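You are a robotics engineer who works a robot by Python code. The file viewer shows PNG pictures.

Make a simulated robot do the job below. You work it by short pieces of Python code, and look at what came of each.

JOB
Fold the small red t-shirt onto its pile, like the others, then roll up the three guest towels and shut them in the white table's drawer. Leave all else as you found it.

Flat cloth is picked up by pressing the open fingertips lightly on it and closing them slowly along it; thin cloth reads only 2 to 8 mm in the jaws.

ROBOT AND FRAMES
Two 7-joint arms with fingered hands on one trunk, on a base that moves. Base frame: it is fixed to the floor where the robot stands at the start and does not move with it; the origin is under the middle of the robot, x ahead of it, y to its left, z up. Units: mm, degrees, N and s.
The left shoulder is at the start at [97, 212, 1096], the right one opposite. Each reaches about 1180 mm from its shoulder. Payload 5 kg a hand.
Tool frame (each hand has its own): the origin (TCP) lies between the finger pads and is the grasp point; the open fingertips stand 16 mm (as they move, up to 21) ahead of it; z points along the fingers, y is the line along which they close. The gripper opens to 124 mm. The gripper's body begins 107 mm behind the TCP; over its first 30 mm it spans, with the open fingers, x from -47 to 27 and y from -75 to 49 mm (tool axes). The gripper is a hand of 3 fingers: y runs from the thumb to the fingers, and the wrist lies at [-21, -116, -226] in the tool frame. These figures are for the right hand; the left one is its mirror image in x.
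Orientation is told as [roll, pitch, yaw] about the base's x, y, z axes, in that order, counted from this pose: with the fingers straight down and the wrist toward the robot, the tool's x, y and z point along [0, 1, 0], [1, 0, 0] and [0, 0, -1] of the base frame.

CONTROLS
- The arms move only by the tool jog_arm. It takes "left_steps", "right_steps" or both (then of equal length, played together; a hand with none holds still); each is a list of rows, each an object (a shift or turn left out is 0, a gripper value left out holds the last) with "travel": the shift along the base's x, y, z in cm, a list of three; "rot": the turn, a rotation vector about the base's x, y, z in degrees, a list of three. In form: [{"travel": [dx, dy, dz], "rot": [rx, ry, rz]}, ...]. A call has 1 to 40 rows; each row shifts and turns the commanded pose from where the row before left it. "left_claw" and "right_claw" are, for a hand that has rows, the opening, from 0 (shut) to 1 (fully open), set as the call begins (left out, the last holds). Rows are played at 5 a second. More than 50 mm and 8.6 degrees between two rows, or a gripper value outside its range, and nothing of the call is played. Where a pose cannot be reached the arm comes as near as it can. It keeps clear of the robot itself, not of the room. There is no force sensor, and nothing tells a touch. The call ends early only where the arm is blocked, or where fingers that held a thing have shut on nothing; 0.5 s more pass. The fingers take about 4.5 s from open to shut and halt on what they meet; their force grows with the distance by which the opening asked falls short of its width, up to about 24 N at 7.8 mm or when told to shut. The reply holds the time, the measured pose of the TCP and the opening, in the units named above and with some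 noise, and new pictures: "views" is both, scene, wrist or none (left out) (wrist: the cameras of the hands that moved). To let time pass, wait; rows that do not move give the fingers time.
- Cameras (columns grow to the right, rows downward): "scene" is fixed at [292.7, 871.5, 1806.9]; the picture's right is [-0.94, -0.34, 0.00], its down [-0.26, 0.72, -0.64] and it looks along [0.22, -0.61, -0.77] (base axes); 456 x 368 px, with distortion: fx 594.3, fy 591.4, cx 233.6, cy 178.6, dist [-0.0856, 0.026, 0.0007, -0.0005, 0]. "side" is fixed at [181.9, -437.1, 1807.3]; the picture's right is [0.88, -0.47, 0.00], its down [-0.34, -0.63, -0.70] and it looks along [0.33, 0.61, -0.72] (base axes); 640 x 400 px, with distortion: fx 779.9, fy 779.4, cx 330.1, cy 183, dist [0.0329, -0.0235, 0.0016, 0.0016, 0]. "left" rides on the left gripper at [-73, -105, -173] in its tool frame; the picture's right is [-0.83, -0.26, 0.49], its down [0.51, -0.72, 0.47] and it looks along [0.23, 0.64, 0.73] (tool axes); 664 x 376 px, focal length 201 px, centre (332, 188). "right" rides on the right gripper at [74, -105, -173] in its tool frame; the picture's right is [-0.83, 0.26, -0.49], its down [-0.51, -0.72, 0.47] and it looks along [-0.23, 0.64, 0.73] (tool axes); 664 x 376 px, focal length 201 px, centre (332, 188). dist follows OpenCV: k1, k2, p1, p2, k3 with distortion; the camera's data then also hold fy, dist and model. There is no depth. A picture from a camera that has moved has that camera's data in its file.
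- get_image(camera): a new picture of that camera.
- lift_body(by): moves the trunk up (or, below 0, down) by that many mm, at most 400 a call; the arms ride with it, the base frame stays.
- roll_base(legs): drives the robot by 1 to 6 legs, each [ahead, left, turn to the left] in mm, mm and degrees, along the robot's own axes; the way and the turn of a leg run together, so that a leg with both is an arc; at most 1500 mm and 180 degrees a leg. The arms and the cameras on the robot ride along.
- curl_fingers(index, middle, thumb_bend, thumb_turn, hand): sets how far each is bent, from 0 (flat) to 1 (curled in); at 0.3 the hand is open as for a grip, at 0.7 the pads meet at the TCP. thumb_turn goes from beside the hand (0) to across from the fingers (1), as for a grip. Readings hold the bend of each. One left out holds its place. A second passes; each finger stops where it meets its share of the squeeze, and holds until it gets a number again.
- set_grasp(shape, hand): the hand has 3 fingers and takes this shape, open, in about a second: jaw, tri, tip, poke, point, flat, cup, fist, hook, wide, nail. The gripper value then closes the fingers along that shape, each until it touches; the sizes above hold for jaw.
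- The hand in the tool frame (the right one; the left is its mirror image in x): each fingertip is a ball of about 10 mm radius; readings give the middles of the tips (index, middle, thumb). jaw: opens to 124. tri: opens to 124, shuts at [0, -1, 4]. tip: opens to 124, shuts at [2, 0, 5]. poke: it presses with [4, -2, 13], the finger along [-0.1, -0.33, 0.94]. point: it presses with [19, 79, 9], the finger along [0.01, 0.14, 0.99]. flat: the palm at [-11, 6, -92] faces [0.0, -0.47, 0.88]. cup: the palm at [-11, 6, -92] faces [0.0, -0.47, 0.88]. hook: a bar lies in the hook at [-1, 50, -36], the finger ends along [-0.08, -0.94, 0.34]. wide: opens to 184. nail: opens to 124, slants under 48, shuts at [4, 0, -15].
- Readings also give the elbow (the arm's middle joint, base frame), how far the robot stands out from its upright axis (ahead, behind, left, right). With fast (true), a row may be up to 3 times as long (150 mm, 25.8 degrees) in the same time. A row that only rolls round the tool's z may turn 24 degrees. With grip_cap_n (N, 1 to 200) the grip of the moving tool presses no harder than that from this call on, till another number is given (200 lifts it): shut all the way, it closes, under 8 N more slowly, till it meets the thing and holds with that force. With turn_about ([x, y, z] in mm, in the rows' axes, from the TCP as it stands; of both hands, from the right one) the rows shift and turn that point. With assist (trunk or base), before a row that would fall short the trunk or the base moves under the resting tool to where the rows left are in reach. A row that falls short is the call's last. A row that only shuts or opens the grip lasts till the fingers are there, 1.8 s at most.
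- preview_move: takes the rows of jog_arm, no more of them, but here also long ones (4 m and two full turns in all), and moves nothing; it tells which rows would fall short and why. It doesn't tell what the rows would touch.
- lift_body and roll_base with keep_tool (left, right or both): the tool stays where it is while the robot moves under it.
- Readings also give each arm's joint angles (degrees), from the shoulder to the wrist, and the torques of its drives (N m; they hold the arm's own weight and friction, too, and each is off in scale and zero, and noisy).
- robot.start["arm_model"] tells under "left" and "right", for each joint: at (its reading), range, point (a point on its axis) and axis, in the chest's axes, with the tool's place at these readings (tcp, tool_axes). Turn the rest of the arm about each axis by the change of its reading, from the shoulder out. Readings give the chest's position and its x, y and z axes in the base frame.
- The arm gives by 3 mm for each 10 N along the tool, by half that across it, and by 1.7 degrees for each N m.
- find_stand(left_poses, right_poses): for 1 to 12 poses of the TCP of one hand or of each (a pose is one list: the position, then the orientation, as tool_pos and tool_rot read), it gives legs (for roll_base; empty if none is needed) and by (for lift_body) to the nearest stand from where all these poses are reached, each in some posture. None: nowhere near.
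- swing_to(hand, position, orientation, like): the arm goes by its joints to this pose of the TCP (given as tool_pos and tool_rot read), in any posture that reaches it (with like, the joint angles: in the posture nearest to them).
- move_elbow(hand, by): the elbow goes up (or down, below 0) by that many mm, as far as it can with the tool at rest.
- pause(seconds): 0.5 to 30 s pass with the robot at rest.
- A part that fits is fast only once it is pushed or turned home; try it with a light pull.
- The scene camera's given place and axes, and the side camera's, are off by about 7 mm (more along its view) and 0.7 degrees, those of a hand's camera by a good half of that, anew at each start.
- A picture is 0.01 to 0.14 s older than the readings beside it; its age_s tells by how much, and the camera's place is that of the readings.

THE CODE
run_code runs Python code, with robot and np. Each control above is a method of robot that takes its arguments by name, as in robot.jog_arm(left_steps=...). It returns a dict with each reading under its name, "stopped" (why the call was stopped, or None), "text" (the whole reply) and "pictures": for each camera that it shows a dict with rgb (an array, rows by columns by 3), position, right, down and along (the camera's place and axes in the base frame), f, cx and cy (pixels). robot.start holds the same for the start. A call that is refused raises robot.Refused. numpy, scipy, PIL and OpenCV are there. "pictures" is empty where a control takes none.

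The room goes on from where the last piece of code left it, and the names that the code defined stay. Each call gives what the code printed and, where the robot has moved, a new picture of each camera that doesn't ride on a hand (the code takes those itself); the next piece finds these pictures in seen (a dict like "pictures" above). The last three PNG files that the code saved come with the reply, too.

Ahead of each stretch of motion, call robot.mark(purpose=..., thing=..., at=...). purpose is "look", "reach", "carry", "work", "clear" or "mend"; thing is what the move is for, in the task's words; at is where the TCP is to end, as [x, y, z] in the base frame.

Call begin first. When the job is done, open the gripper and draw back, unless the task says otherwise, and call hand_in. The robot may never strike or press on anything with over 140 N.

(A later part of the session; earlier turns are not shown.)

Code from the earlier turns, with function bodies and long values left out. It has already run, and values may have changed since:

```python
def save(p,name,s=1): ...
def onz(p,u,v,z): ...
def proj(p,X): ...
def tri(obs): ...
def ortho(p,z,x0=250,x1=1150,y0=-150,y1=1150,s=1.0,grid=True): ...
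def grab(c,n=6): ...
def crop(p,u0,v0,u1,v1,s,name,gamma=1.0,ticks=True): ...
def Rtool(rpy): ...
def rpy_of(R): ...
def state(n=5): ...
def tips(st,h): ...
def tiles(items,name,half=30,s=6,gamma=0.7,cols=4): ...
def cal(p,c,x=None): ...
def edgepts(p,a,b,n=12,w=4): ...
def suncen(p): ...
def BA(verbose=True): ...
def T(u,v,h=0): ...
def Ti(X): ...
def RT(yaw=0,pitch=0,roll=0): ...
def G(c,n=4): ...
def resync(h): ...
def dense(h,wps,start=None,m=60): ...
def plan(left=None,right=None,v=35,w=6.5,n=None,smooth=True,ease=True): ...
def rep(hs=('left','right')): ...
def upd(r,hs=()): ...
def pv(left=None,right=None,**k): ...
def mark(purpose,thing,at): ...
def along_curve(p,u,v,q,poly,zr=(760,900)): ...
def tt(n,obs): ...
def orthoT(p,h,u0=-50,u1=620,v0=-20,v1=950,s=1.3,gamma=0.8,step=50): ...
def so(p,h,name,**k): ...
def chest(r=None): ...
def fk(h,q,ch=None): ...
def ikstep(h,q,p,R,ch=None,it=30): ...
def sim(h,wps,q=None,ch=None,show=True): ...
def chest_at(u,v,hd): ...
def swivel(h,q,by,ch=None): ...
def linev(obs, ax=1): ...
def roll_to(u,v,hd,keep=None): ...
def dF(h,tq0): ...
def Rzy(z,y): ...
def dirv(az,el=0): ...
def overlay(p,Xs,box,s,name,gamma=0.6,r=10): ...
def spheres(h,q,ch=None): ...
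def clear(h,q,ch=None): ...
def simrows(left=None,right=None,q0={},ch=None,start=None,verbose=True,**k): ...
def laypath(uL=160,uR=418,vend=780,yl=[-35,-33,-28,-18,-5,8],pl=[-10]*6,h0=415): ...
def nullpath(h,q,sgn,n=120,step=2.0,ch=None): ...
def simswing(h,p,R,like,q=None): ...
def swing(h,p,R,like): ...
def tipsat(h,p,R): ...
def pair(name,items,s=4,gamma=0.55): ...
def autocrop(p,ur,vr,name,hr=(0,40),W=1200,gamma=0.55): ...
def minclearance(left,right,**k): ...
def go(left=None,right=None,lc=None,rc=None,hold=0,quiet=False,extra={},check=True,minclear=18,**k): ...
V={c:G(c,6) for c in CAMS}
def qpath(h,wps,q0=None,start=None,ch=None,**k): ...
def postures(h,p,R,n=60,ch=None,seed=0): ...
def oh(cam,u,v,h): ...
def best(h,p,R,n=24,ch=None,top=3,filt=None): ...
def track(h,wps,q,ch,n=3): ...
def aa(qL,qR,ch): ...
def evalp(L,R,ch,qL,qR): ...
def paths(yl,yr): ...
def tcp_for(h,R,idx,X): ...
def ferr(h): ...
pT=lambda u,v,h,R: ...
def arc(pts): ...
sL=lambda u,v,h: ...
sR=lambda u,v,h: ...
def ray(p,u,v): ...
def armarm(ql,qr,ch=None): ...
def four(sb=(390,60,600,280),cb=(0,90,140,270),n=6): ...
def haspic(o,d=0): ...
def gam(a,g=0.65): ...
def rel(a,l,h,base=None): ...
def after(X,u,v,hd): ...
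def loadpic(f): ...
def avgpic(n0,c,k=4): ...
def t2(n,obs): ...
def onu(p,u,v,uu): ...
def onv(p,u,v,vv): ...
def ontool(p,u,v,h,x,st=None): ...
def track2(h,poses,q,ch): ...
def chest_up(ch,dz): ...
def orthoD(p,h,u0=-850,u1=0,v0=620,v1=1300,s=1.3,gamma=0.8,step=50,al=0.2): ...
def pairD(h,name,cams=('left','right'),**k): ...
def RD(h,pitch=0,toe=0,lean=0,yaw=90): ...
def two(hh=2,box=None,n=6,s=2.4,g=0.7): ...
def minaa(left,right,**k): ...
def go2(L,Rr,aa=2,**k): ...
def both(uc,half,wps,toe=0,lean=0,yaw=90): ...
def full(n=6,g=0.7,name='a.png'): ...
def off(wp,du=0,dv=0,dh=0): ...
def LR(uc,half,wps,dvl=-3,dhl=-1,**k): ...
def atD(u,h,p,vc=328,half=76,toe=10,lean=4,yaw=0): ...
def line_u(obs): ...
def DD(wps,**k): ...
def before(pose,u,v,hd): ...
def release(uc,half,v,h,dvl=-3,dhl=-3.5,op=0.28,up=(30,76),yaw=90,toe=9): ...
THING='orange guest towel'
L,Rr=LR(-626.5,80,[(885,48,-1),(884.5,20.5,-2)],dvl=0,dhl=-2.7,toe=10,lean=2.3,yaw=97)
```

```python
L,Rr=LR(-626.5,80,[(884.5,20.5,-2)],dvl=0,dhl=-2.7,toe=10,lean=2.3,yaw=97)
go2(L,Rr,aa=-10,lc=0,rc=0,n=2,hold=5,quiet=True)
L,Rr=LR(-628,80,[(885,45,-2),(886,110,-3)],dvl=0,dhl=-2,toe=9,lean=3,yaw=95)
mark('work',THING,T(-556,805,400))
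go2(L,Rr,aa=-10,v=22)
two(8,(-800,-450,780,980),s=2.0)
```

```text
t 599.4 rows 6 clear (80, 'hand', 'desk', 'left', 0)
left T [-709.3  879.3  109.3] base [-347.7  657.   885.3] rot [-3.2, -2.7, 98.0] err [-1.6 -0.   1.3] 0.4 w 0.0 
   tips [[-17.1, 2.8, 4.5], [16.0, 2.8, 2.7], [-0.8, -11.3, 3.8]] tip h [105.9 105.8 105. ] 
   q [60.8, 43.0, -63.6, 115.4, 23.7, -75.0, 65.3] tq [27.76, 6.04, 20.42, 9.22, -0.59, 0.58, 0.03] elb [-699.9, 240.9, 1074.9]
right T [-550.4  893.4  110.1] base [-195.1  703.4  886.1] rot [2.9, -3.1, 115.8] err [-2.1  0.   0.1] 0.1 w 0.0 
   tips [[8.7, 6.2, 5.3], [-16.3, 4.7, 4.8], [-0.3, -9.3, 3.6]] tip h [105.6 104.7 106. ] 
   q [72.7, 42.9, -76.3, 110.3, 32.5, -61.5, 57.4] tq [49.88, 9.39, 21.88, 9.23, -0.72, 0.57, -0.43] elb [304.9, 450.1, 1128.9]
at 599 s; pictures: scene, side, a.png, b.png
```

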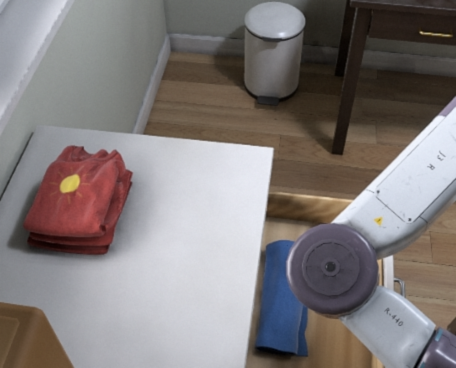

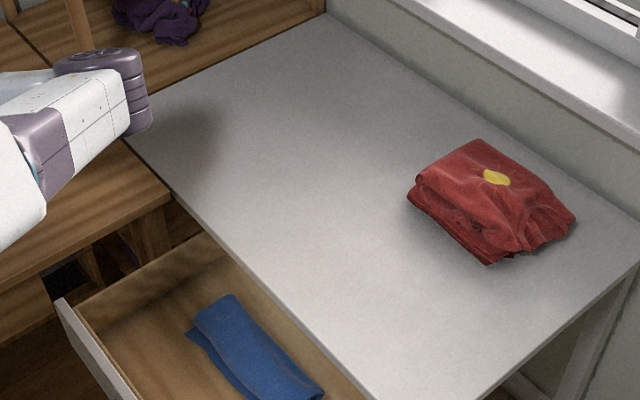

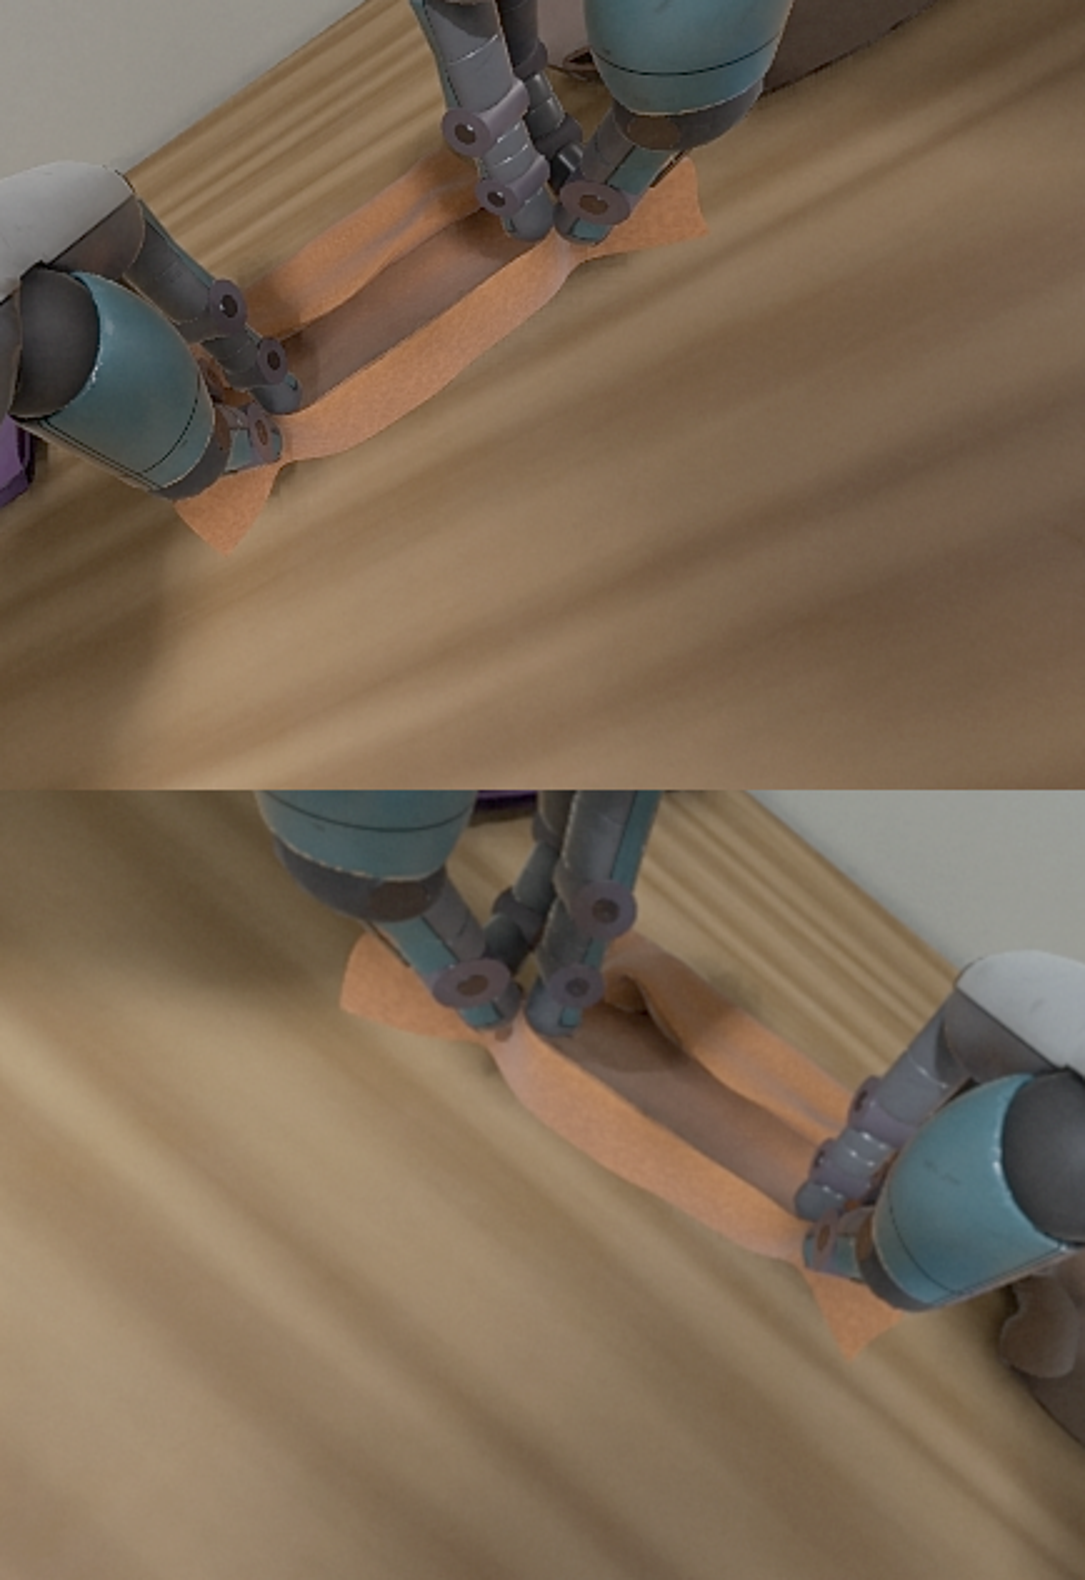

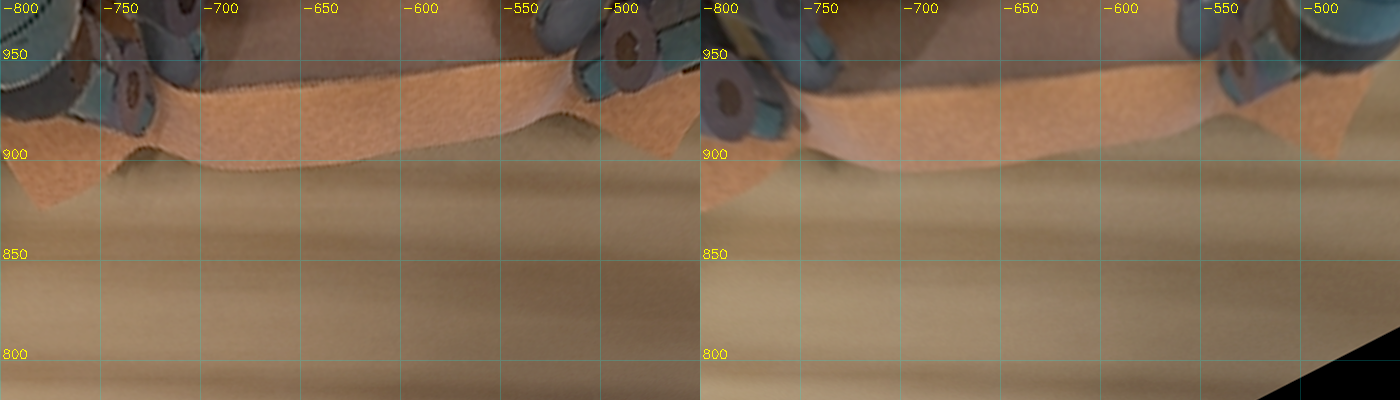

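```python
L=[];Rr=[]
for v,h,yw in [(865,240,93),(815,360,91),(790,405,90)]:
    a,b=LR(-636,80,[(v,h,-3)],dvl=0,dhl=-2,toe=9,lean=3,yaw=yw);L+=a;Rr+=b
mark('work',THING,Rr[-1][0])
go2(L,Rr,aa=-10,v=32)
full()
```

```text
t 602.9 rows 12 clear (175, 'hand', 'desk', 'left', 0)
left T [-717.5  790.4  402.8] base [-337.5  568.3 1178.8] rot [-3.4, -3.0, 93.0] err [-1.5  0.1 -0.2] 0.4 w 0.0 
   tips [[-17.1, 2.8, 4.5], [16.0, 2.8, 2.7], [-0.8, -11.3, 3.8]] tip h [399.5 399.3 398.5] 
   q [80.3, 46.1, -49.8, 134.8, 52.4, -99.8, 64.6] tq [26.91, 4.42, 18.81, -1.18, -0.8, 0.66, 0.01] elb [-732.0, 291.9, 1196.1]
right T [-558.3  790.   405.5] base [-181.6  600.5 1181.5] rot [2.9, -3.0, 110.9] err [-2.2 -0.5  0.5] 0.1 w 0.0 
   tips [[8.7, 6.2, 5.3], [-16.3, 4.7, 4.8], [-0.3, -9.3, 3.6]] tip h [401.  400.1 401.4] 
   q [92.8, 45.1, -64.3, 132.2, 55.9, -91.8, 67.8] tq [46.73, 6.48, 20.7, -0.25, -1.04, 0.42, -0.26] elb [314.9, 491.0, 1260.0]
at 607 s; pictures: scene, side, a.png
```

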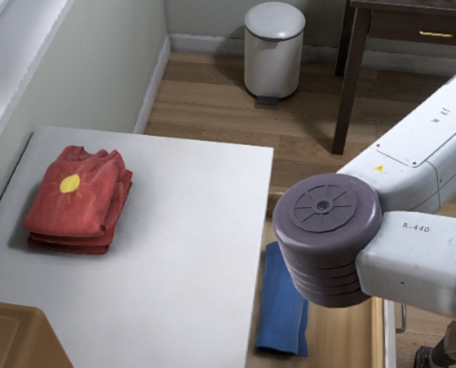

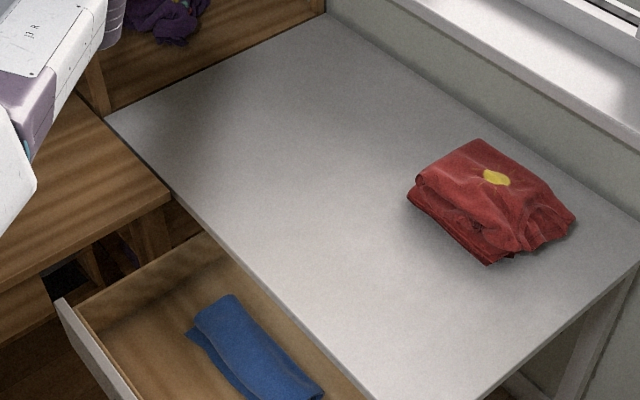

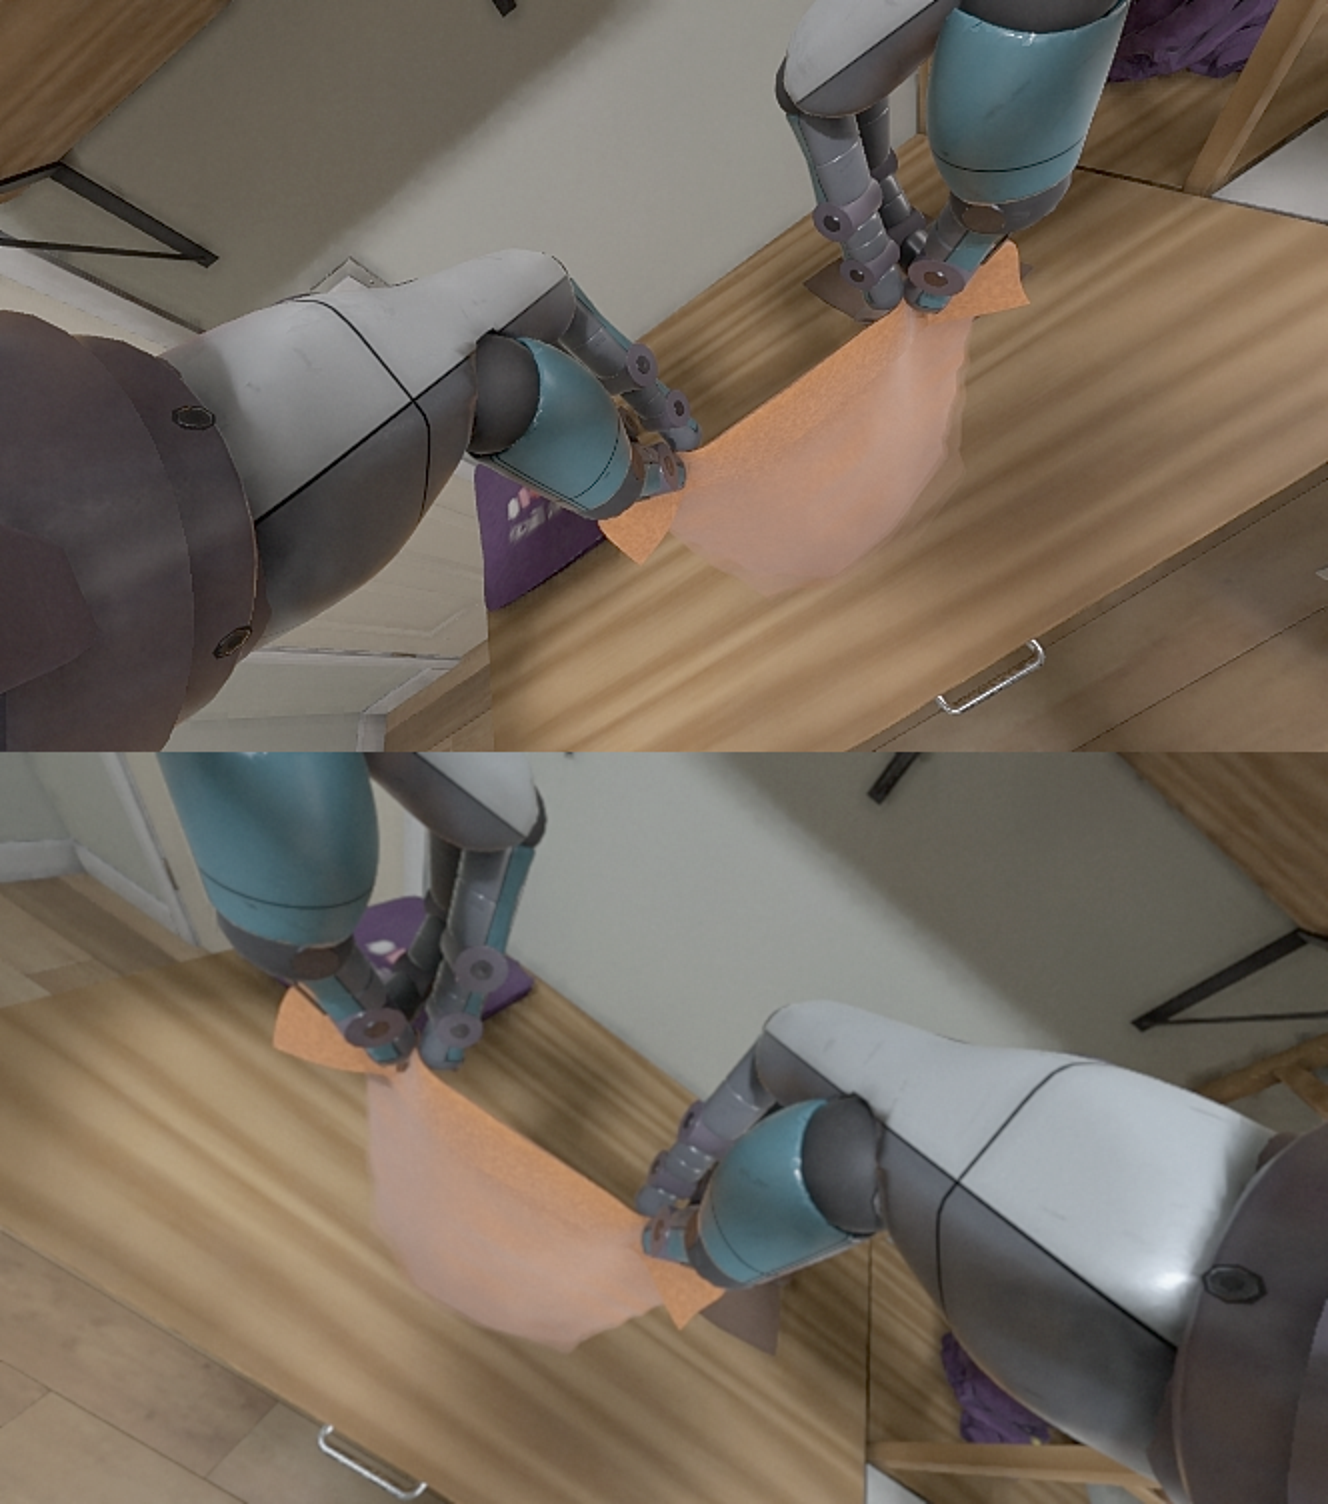

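```python
L,Rr=LR(-636,80,[(812,374,-3),(950,224,-6),(1075,96,-14),(1108,62,-22),(1116,54,-28)],dvl=1,dhl=-2.5,toe=8,lean=3)
mark('work',THING,Rr[-1][0])
go2(L,Rr,aa=-10,v=26)
two(8,(-800,-470,940,1220),s=2.0)
```

```text
t 611.6 rows 21 clear (98, 'wrist', 'towels', 'right', 20)
left T [-718.7 1117.    52.2] base [-405.7  887.7  828.2] rot [-3.0, -27.7, 93.8] err [-2.6 -0.5  0.7] 0.3 w 0.0 
   tips [[-17.1, 2.8, 4.5], [14.8, 4.3, 3.8], [-0.8, -11.3, 3.8]] tip h [50.3 50.2 43.6] 
   q [58.2, 30.1, -56.5, 80.0, -1.1, -36.5, 61.4] tq [33.47, 4.4, 20.02, 12.46, -0.56, 0.99, 0.22] elb [-617.0, 283.0, 1023.1]
right T [-557.6 1116.3   54.8] base [-247.9  920.   830.8] rot [3.0, -28.0, 109.9] err [-1.6 -0.1  0.8] 0.1 w 0.0 
   tips [[9.1, 6.3, 4.3], [-15.7, 3.3, 5.8], [-0.3, -9.3, 3.6]] tip h [54.4 50.5 47.2] 
   q [66.4, 27.2, -69.3, 76.9, -1.6, -35.1, 69.6] tq [57.41, 6.19, 19.62, 12.18, -0.96, 0.66, -0.2] elb [191.0, 461.1, 1056.0]
at 612 s; pictures: scene, side, a.png, b.png
```

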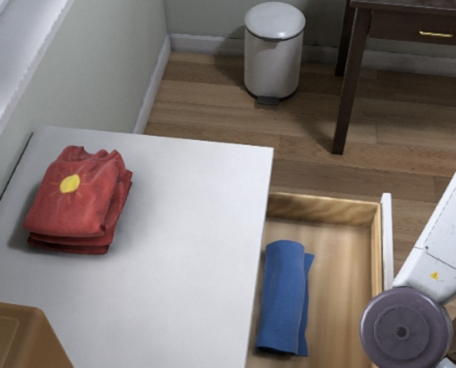

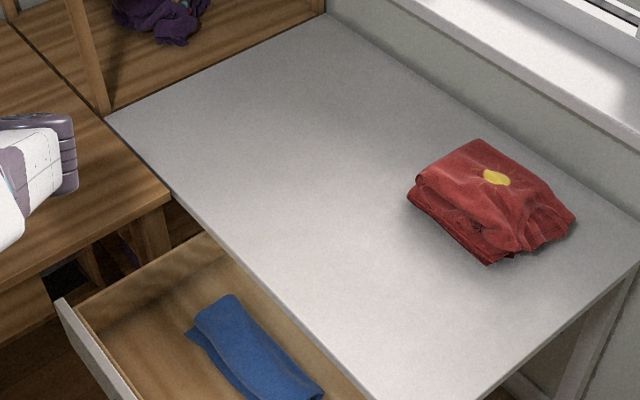

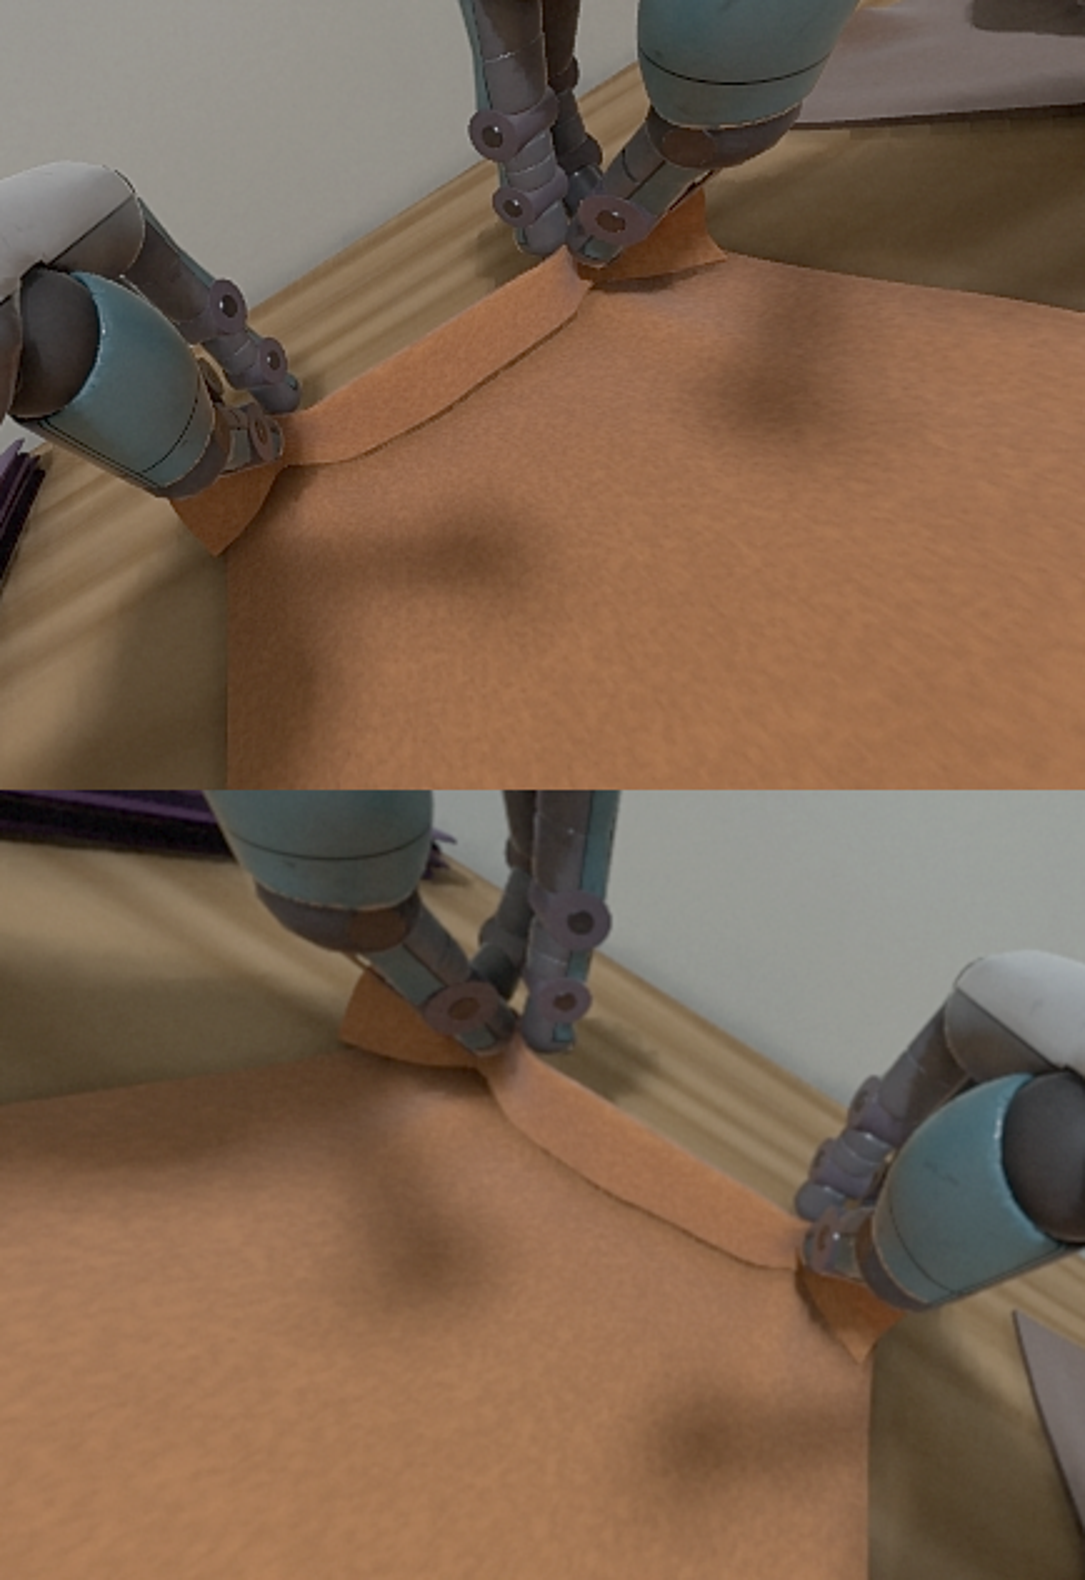

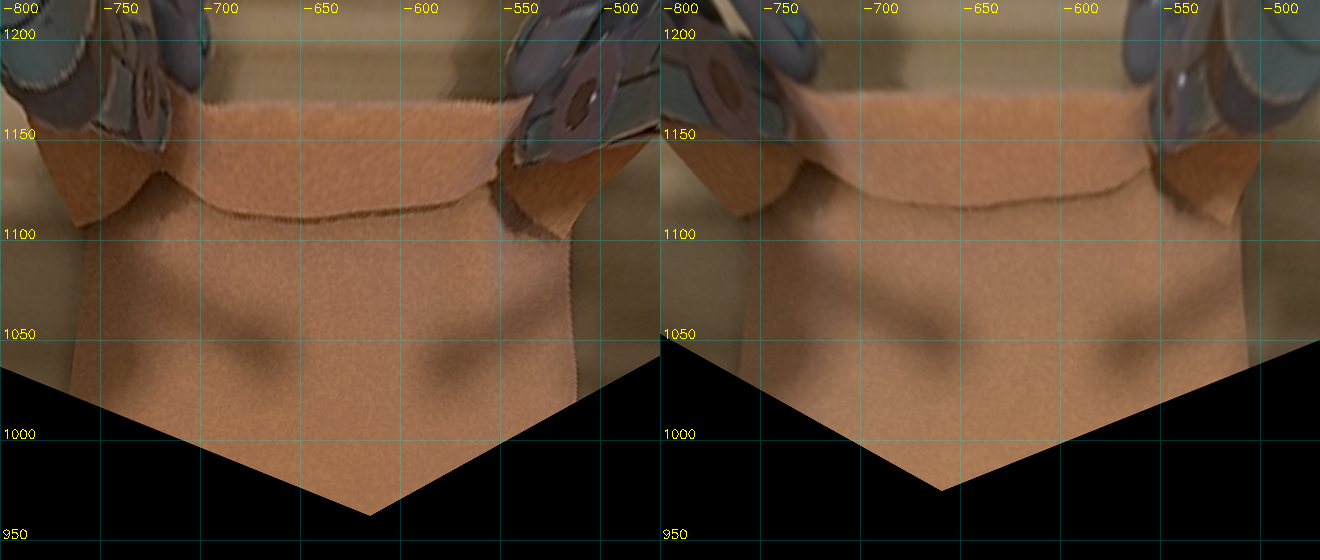

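```python
L,Rr=LR(-636,80.3,[(1090,50,-30),(1066,42.5,-30),(1048,36.5,-30),(1031,34.5,-30)],dvl=1,dhl=-2.3,toe=8,lean=3)
mark('work',THING,Rr[-1][0])
go2(L,Rr,aa=-10,v=12)
two(8,(-800,-470,940,1160),s=2.0)
```

```text
t 613.9 rows 9 clear (71, 'fore', 'towels', 'right', 7)
left T [-718.8 1032.3   32.5] base [-388.4  804.8  808.5] rot [-3.1, -30.0, 93.9] err [-2.5 -0.2  0.3] 0.1 w 0.0 
   tips [[-17.1, 2.8, 4.5], [14.8, 4.3, 3.8], [-0.8, -11.3, 3.8]] tip h [30.8 30.7 23.6] 
   q [47.7, 33.7, -52.9, 92.4, -11.7, -40.0, 67.0] tq [28.74, 6.15, 17.87, 13.99, -0.51, 0.76, 0.1] elb [-633.7, 211.9, 988.1]
right T [-558.  1030.9   35.2] base [-230.8  836.4  811.2] rot [3.0, -30.1, 109.9] err [-2.3 -0.5  0.7] 0.1 w 0.0 
   tips [[9.2, 5.0, 4.7], [-15.7, 3.3, 5.8], [-0.3, -9.3, 3.6]] tip h [34.1 31.1 27.4] 
   q [57.1, 32.2, -66.2, 89.9, -12.1, -40.0, 74.5] tq [49.52, 9.43, 18.22, 14.18, -0.92, 0.49, -0.22] elb [237.8, 407.9, 1020.0]
at 614 s; pictures: scene, side, a.png, b.png
```

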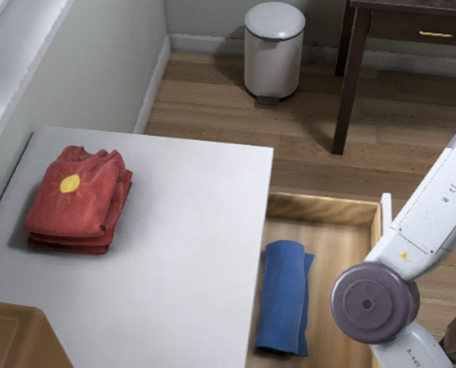

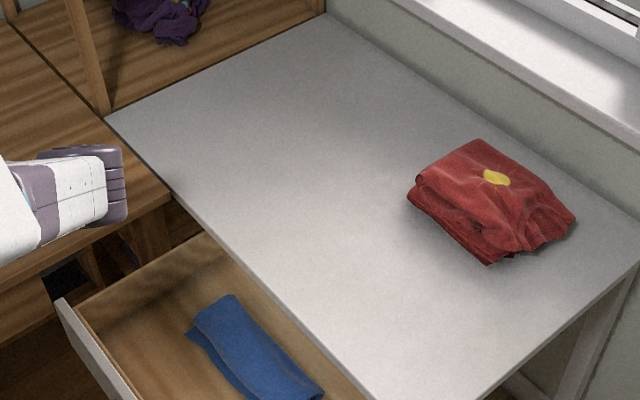

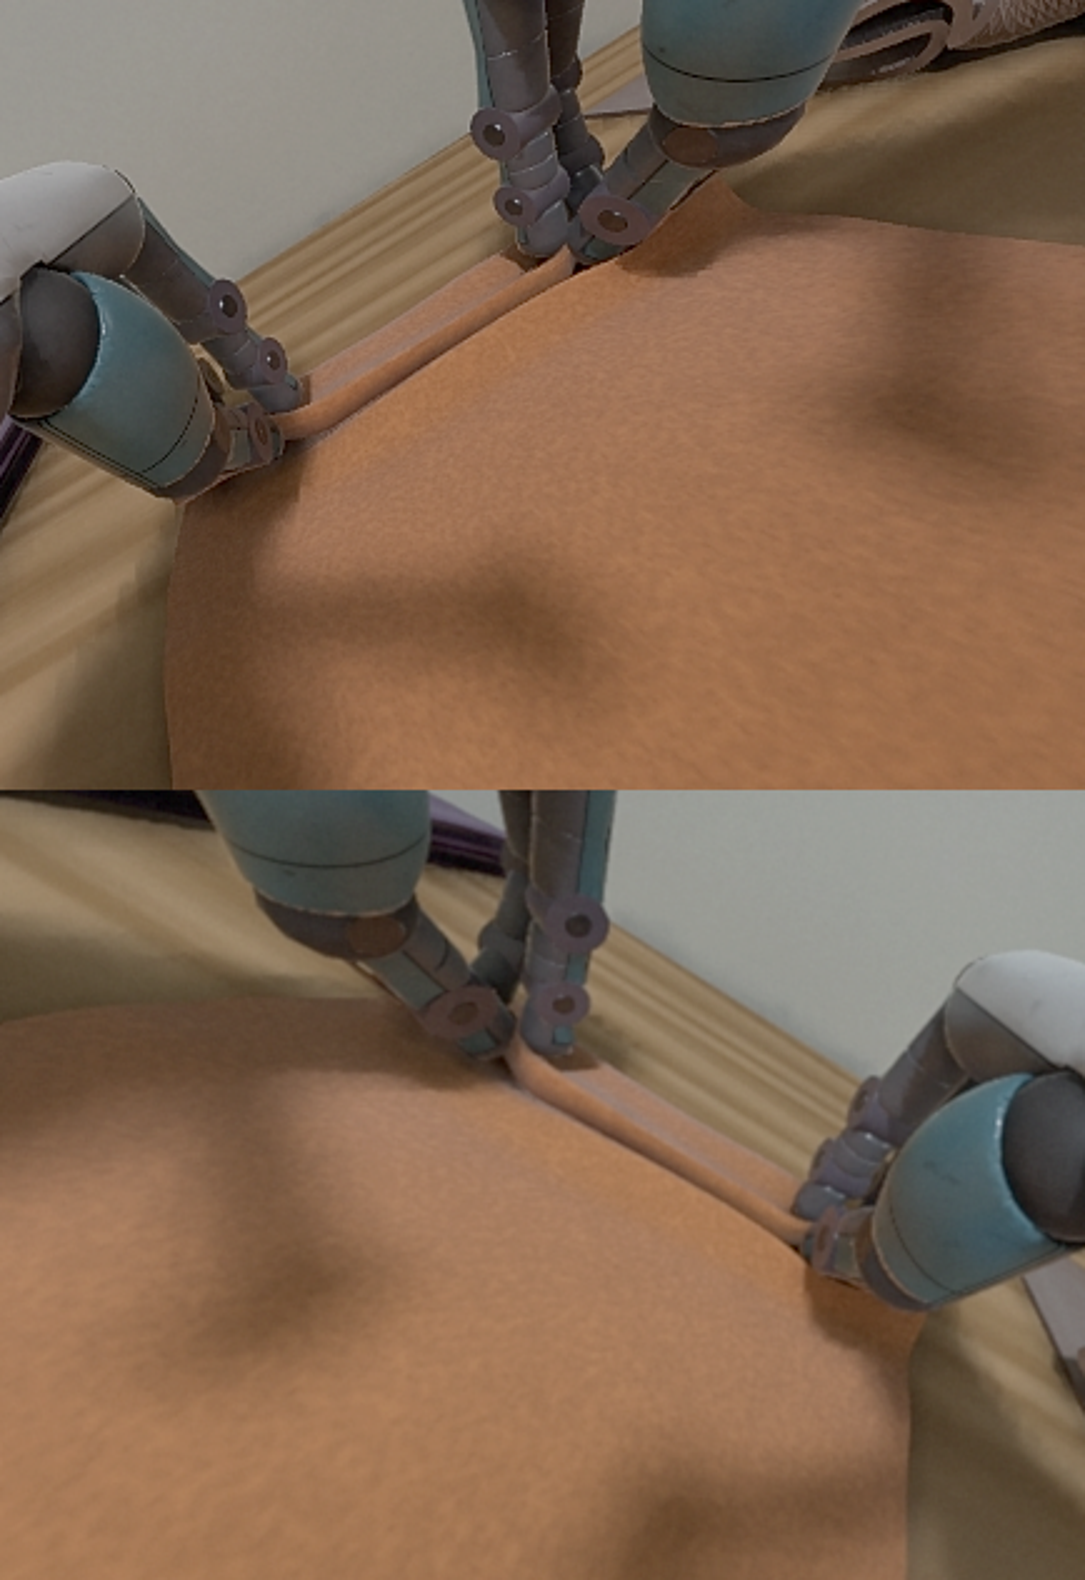

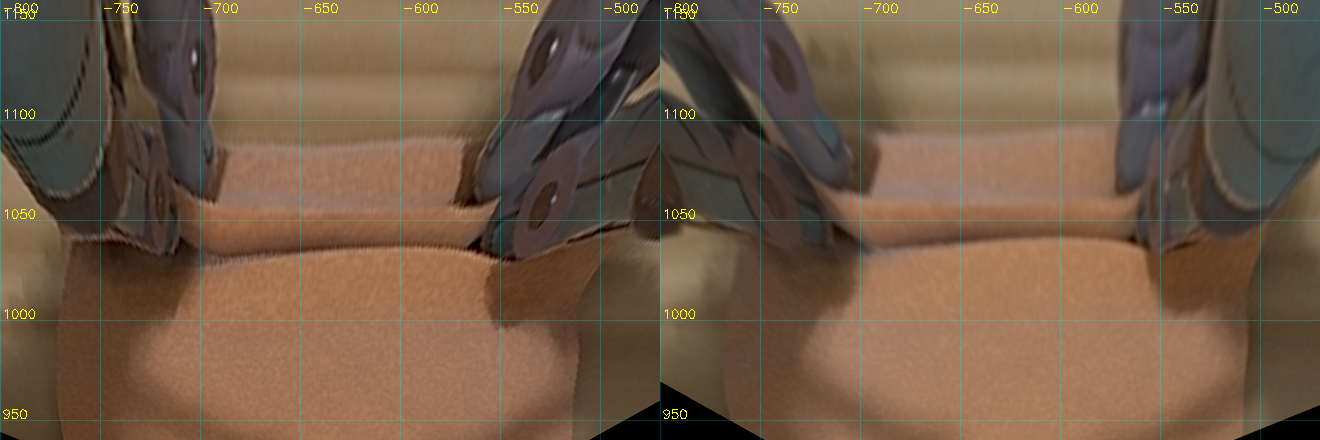

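```python
L,Rr=LR(-636,80.3,[(1050,52,-30),(1106,60,-30)],dvl=1,dhl=-2.3,toe=8,lean=3)
mark('mend',THING,Rr[-1][0])
go2(L,Rr,aa=-10,v=17,quiet=True)
for c in ['left','right']: V['p'+c]=G(c,3)
L,Rr=LR(-636,80.3,[(1078,63,-30),(1050,55,-30)],dvl=1,dhl=-2.3,toe=8,lean=3)
mark('work',THING,T(-556,1023,34.5))
go2(L,Rr,aa=-10,v=14)
two(8,(-800,-470,940,1160),s=2.0)
pairD(8,'c.png',cams=('pleft','pright'),u0=-800,u1=-470,v0=940,v1=1200,s=2.0,gamma=0.7)
```

```text
t 617.7 rows 6 clear (88, 'fore', 'towels', 'right', 5)
left T [-718.6 1051.6   53.3] base [-392.2  823.7  829.3] rot [-3.1, -30.0, 93.9] err [-2.4  0.1  0.6] 0.1 w 0.0 
   tips [[-17.1, 2.8, 4.5], [14.8, 4.3, 3.8], [-0.8, -11.3, 3.8]] tip h [51.6 51.5 44.4] 
   q [50.6, 33.7, -53.6, 91.5, -8.7, -40.4, 65.6] tq [29.74, 5.53, 18.34, 13.05, -0.51, 0.8, 0.08] elb [-635.7, 228.9, 1000.0]
right T [-558.3 1050.6   55.5] base [-235.1  855.6  831.5] rot [3.0, -30.1, 109.9] err [-2.7  0.1  0.5] 0.1 w 0.0 
   tips [[9.2, 5.0, 4.7], [-15.7, 3.3, 5.8], [-0.3, -9.3, 3.6]] tip h [54.4 51.4 47.7] 
   q [59.8, 31.7, -66.7, 88.8, -9.0, -40.0, 72.9] tq [52.5, 8.9, 19.51, 12.65, -0.84, 0.63, -0.29] elb [232.0, 423.1, 1032.0]
at 618 s; pictures: scene, side, a.png, b.png, c.png
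```

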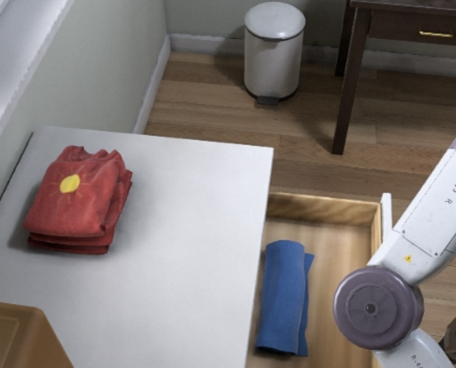

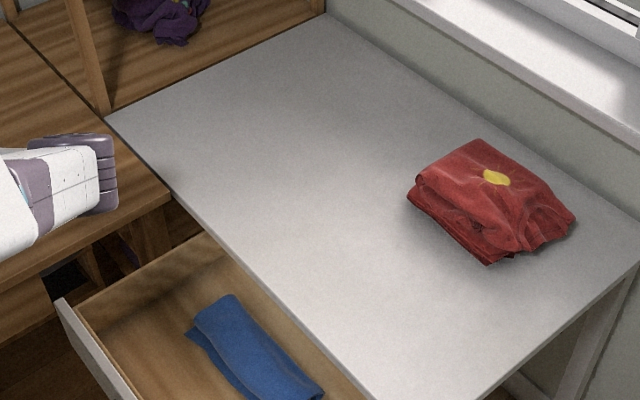

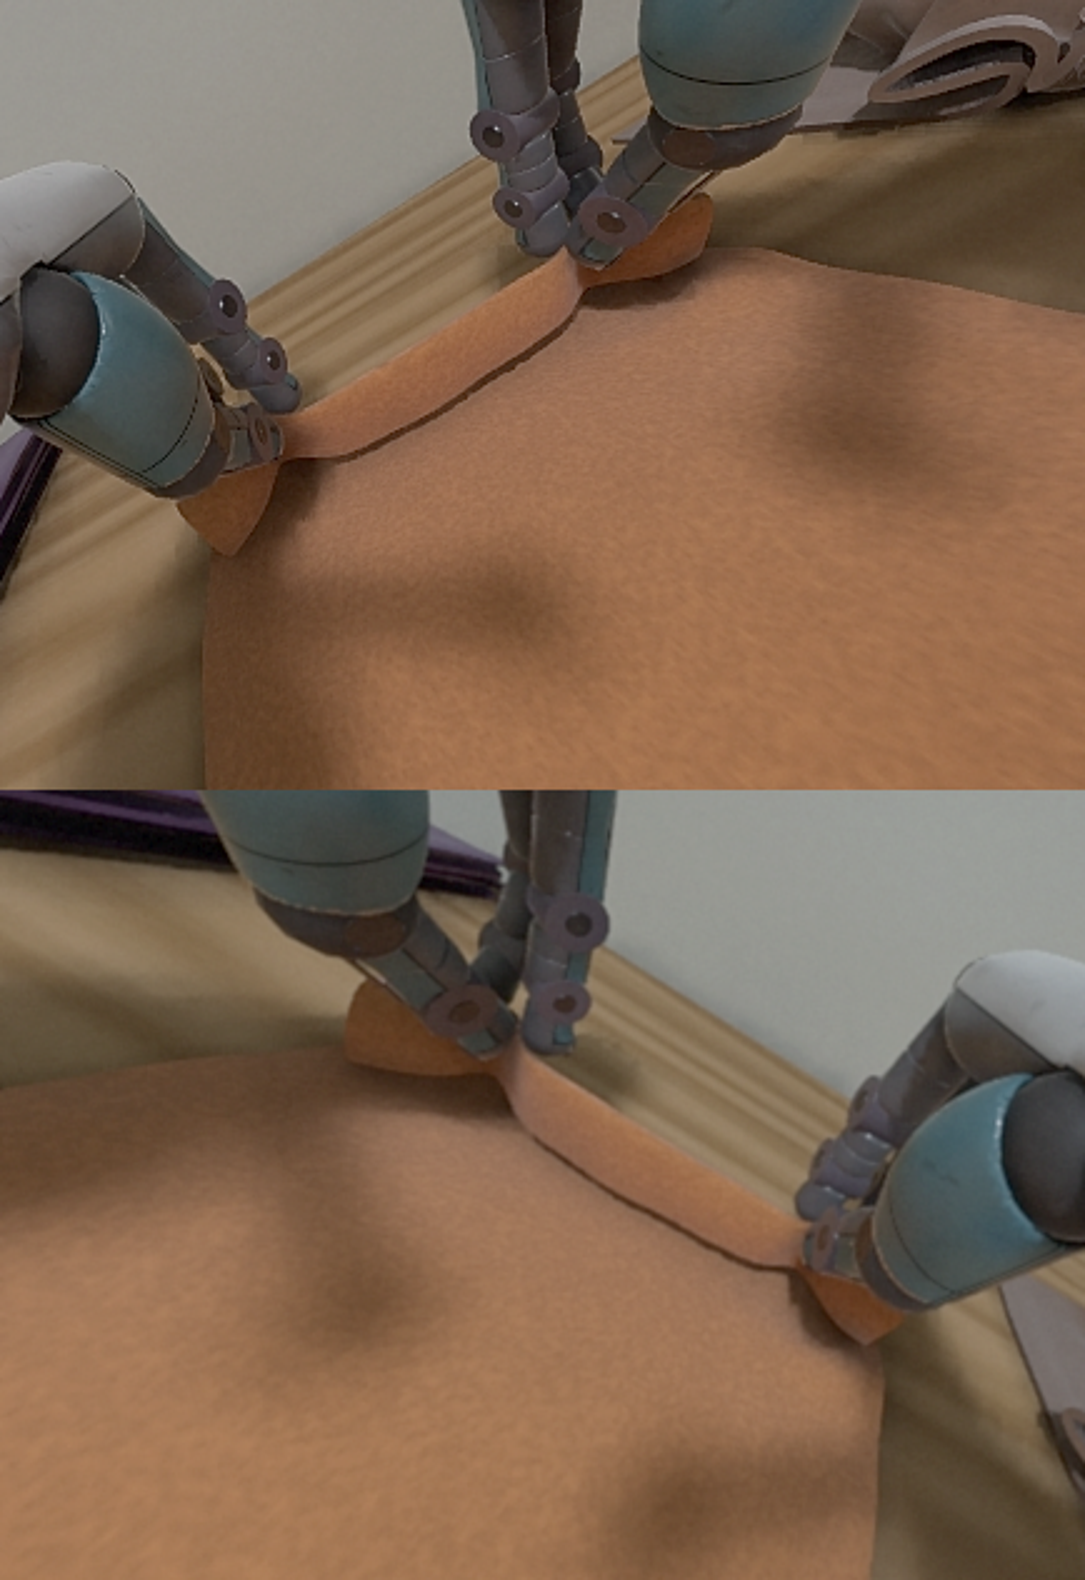

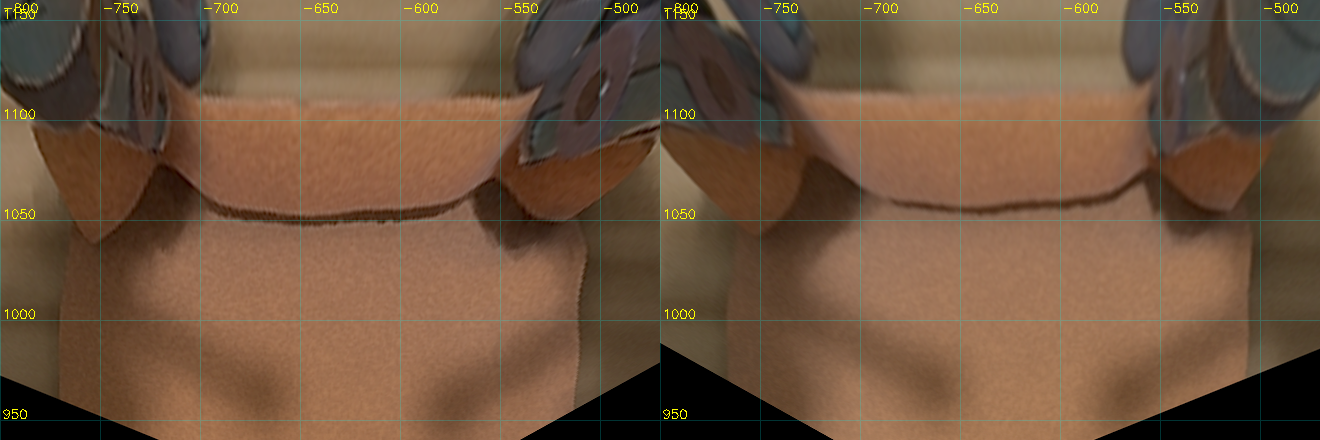

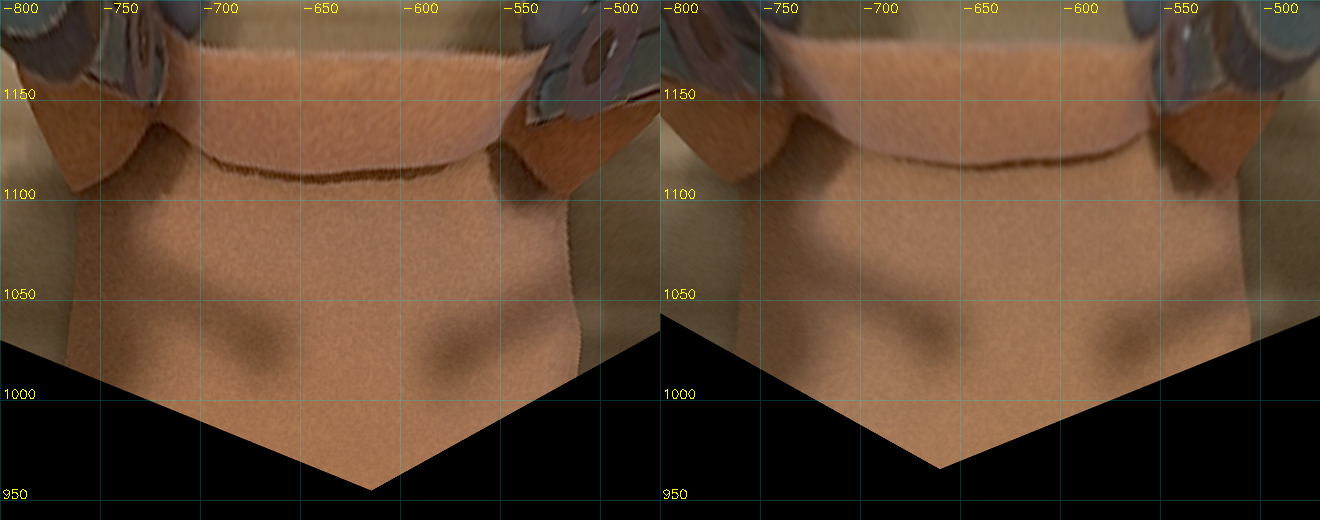

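```python
L,Rr=LR(-636,80.3,[(1045,46,-30),(1036,41.5,-30),(1028,37.5,-30),(1022,34.5,-30)],dvl=1,dhl=-2.3,toe=8,lean=3)
mark('work',THING,Rr[-1][0])
go2(L,Rr,aa=-10,v=9)
two(8,(-800,-470,940,1160),s=2.0)
```

```text
t 619.2 rows 6 clear (70, 'fore', 'towels', 'right', 5)
left T [-719.1 1023.2   32.8] base [-386.8  795.8  808.8] rot [-3.1, -30.0, 93.9] err [-2.7 -0.4  0.6] 0.1 w 0.0 
   tips [[-17.1, 2.8, 4.5], [14.8, 4.3, 3.8], [-0.8, -11.3, 3.8]] tip h [31.1 31.  23.9] 
   q [47.4, 34.5, -53.5, 93.9, -12.4, -40.8, 68.0] tq [27.59, 6.46, 18.86, 14.54, -0.64, 0.68, 0.16] elb [-639.1, 208.0, 989.0]
right T [-558.5 1022.3   35.2] base [-229.5  827.9  811.2] rot [3.0, -30.1, 109.9] err [-2.8 -0.2  0.7] 0.1 w 0.0 
   tips [[9.2, 5.0, 4.7], [-15.7, 3.3, 5.8], [-0.3, -9.3, 3.6]] tip h [34.1 31.1 27.4] 
   q [56.4, 32.7, -65.9, 91.3, -12.6, -40.7, 74.4] tq [48.67, 9.28, 19.36, 14.19, -0.97, 0.5, -0.12] elb [243.2, 403.9, 1017.2]
at 619 s; pictures: scene, side, a.png, b.png
```

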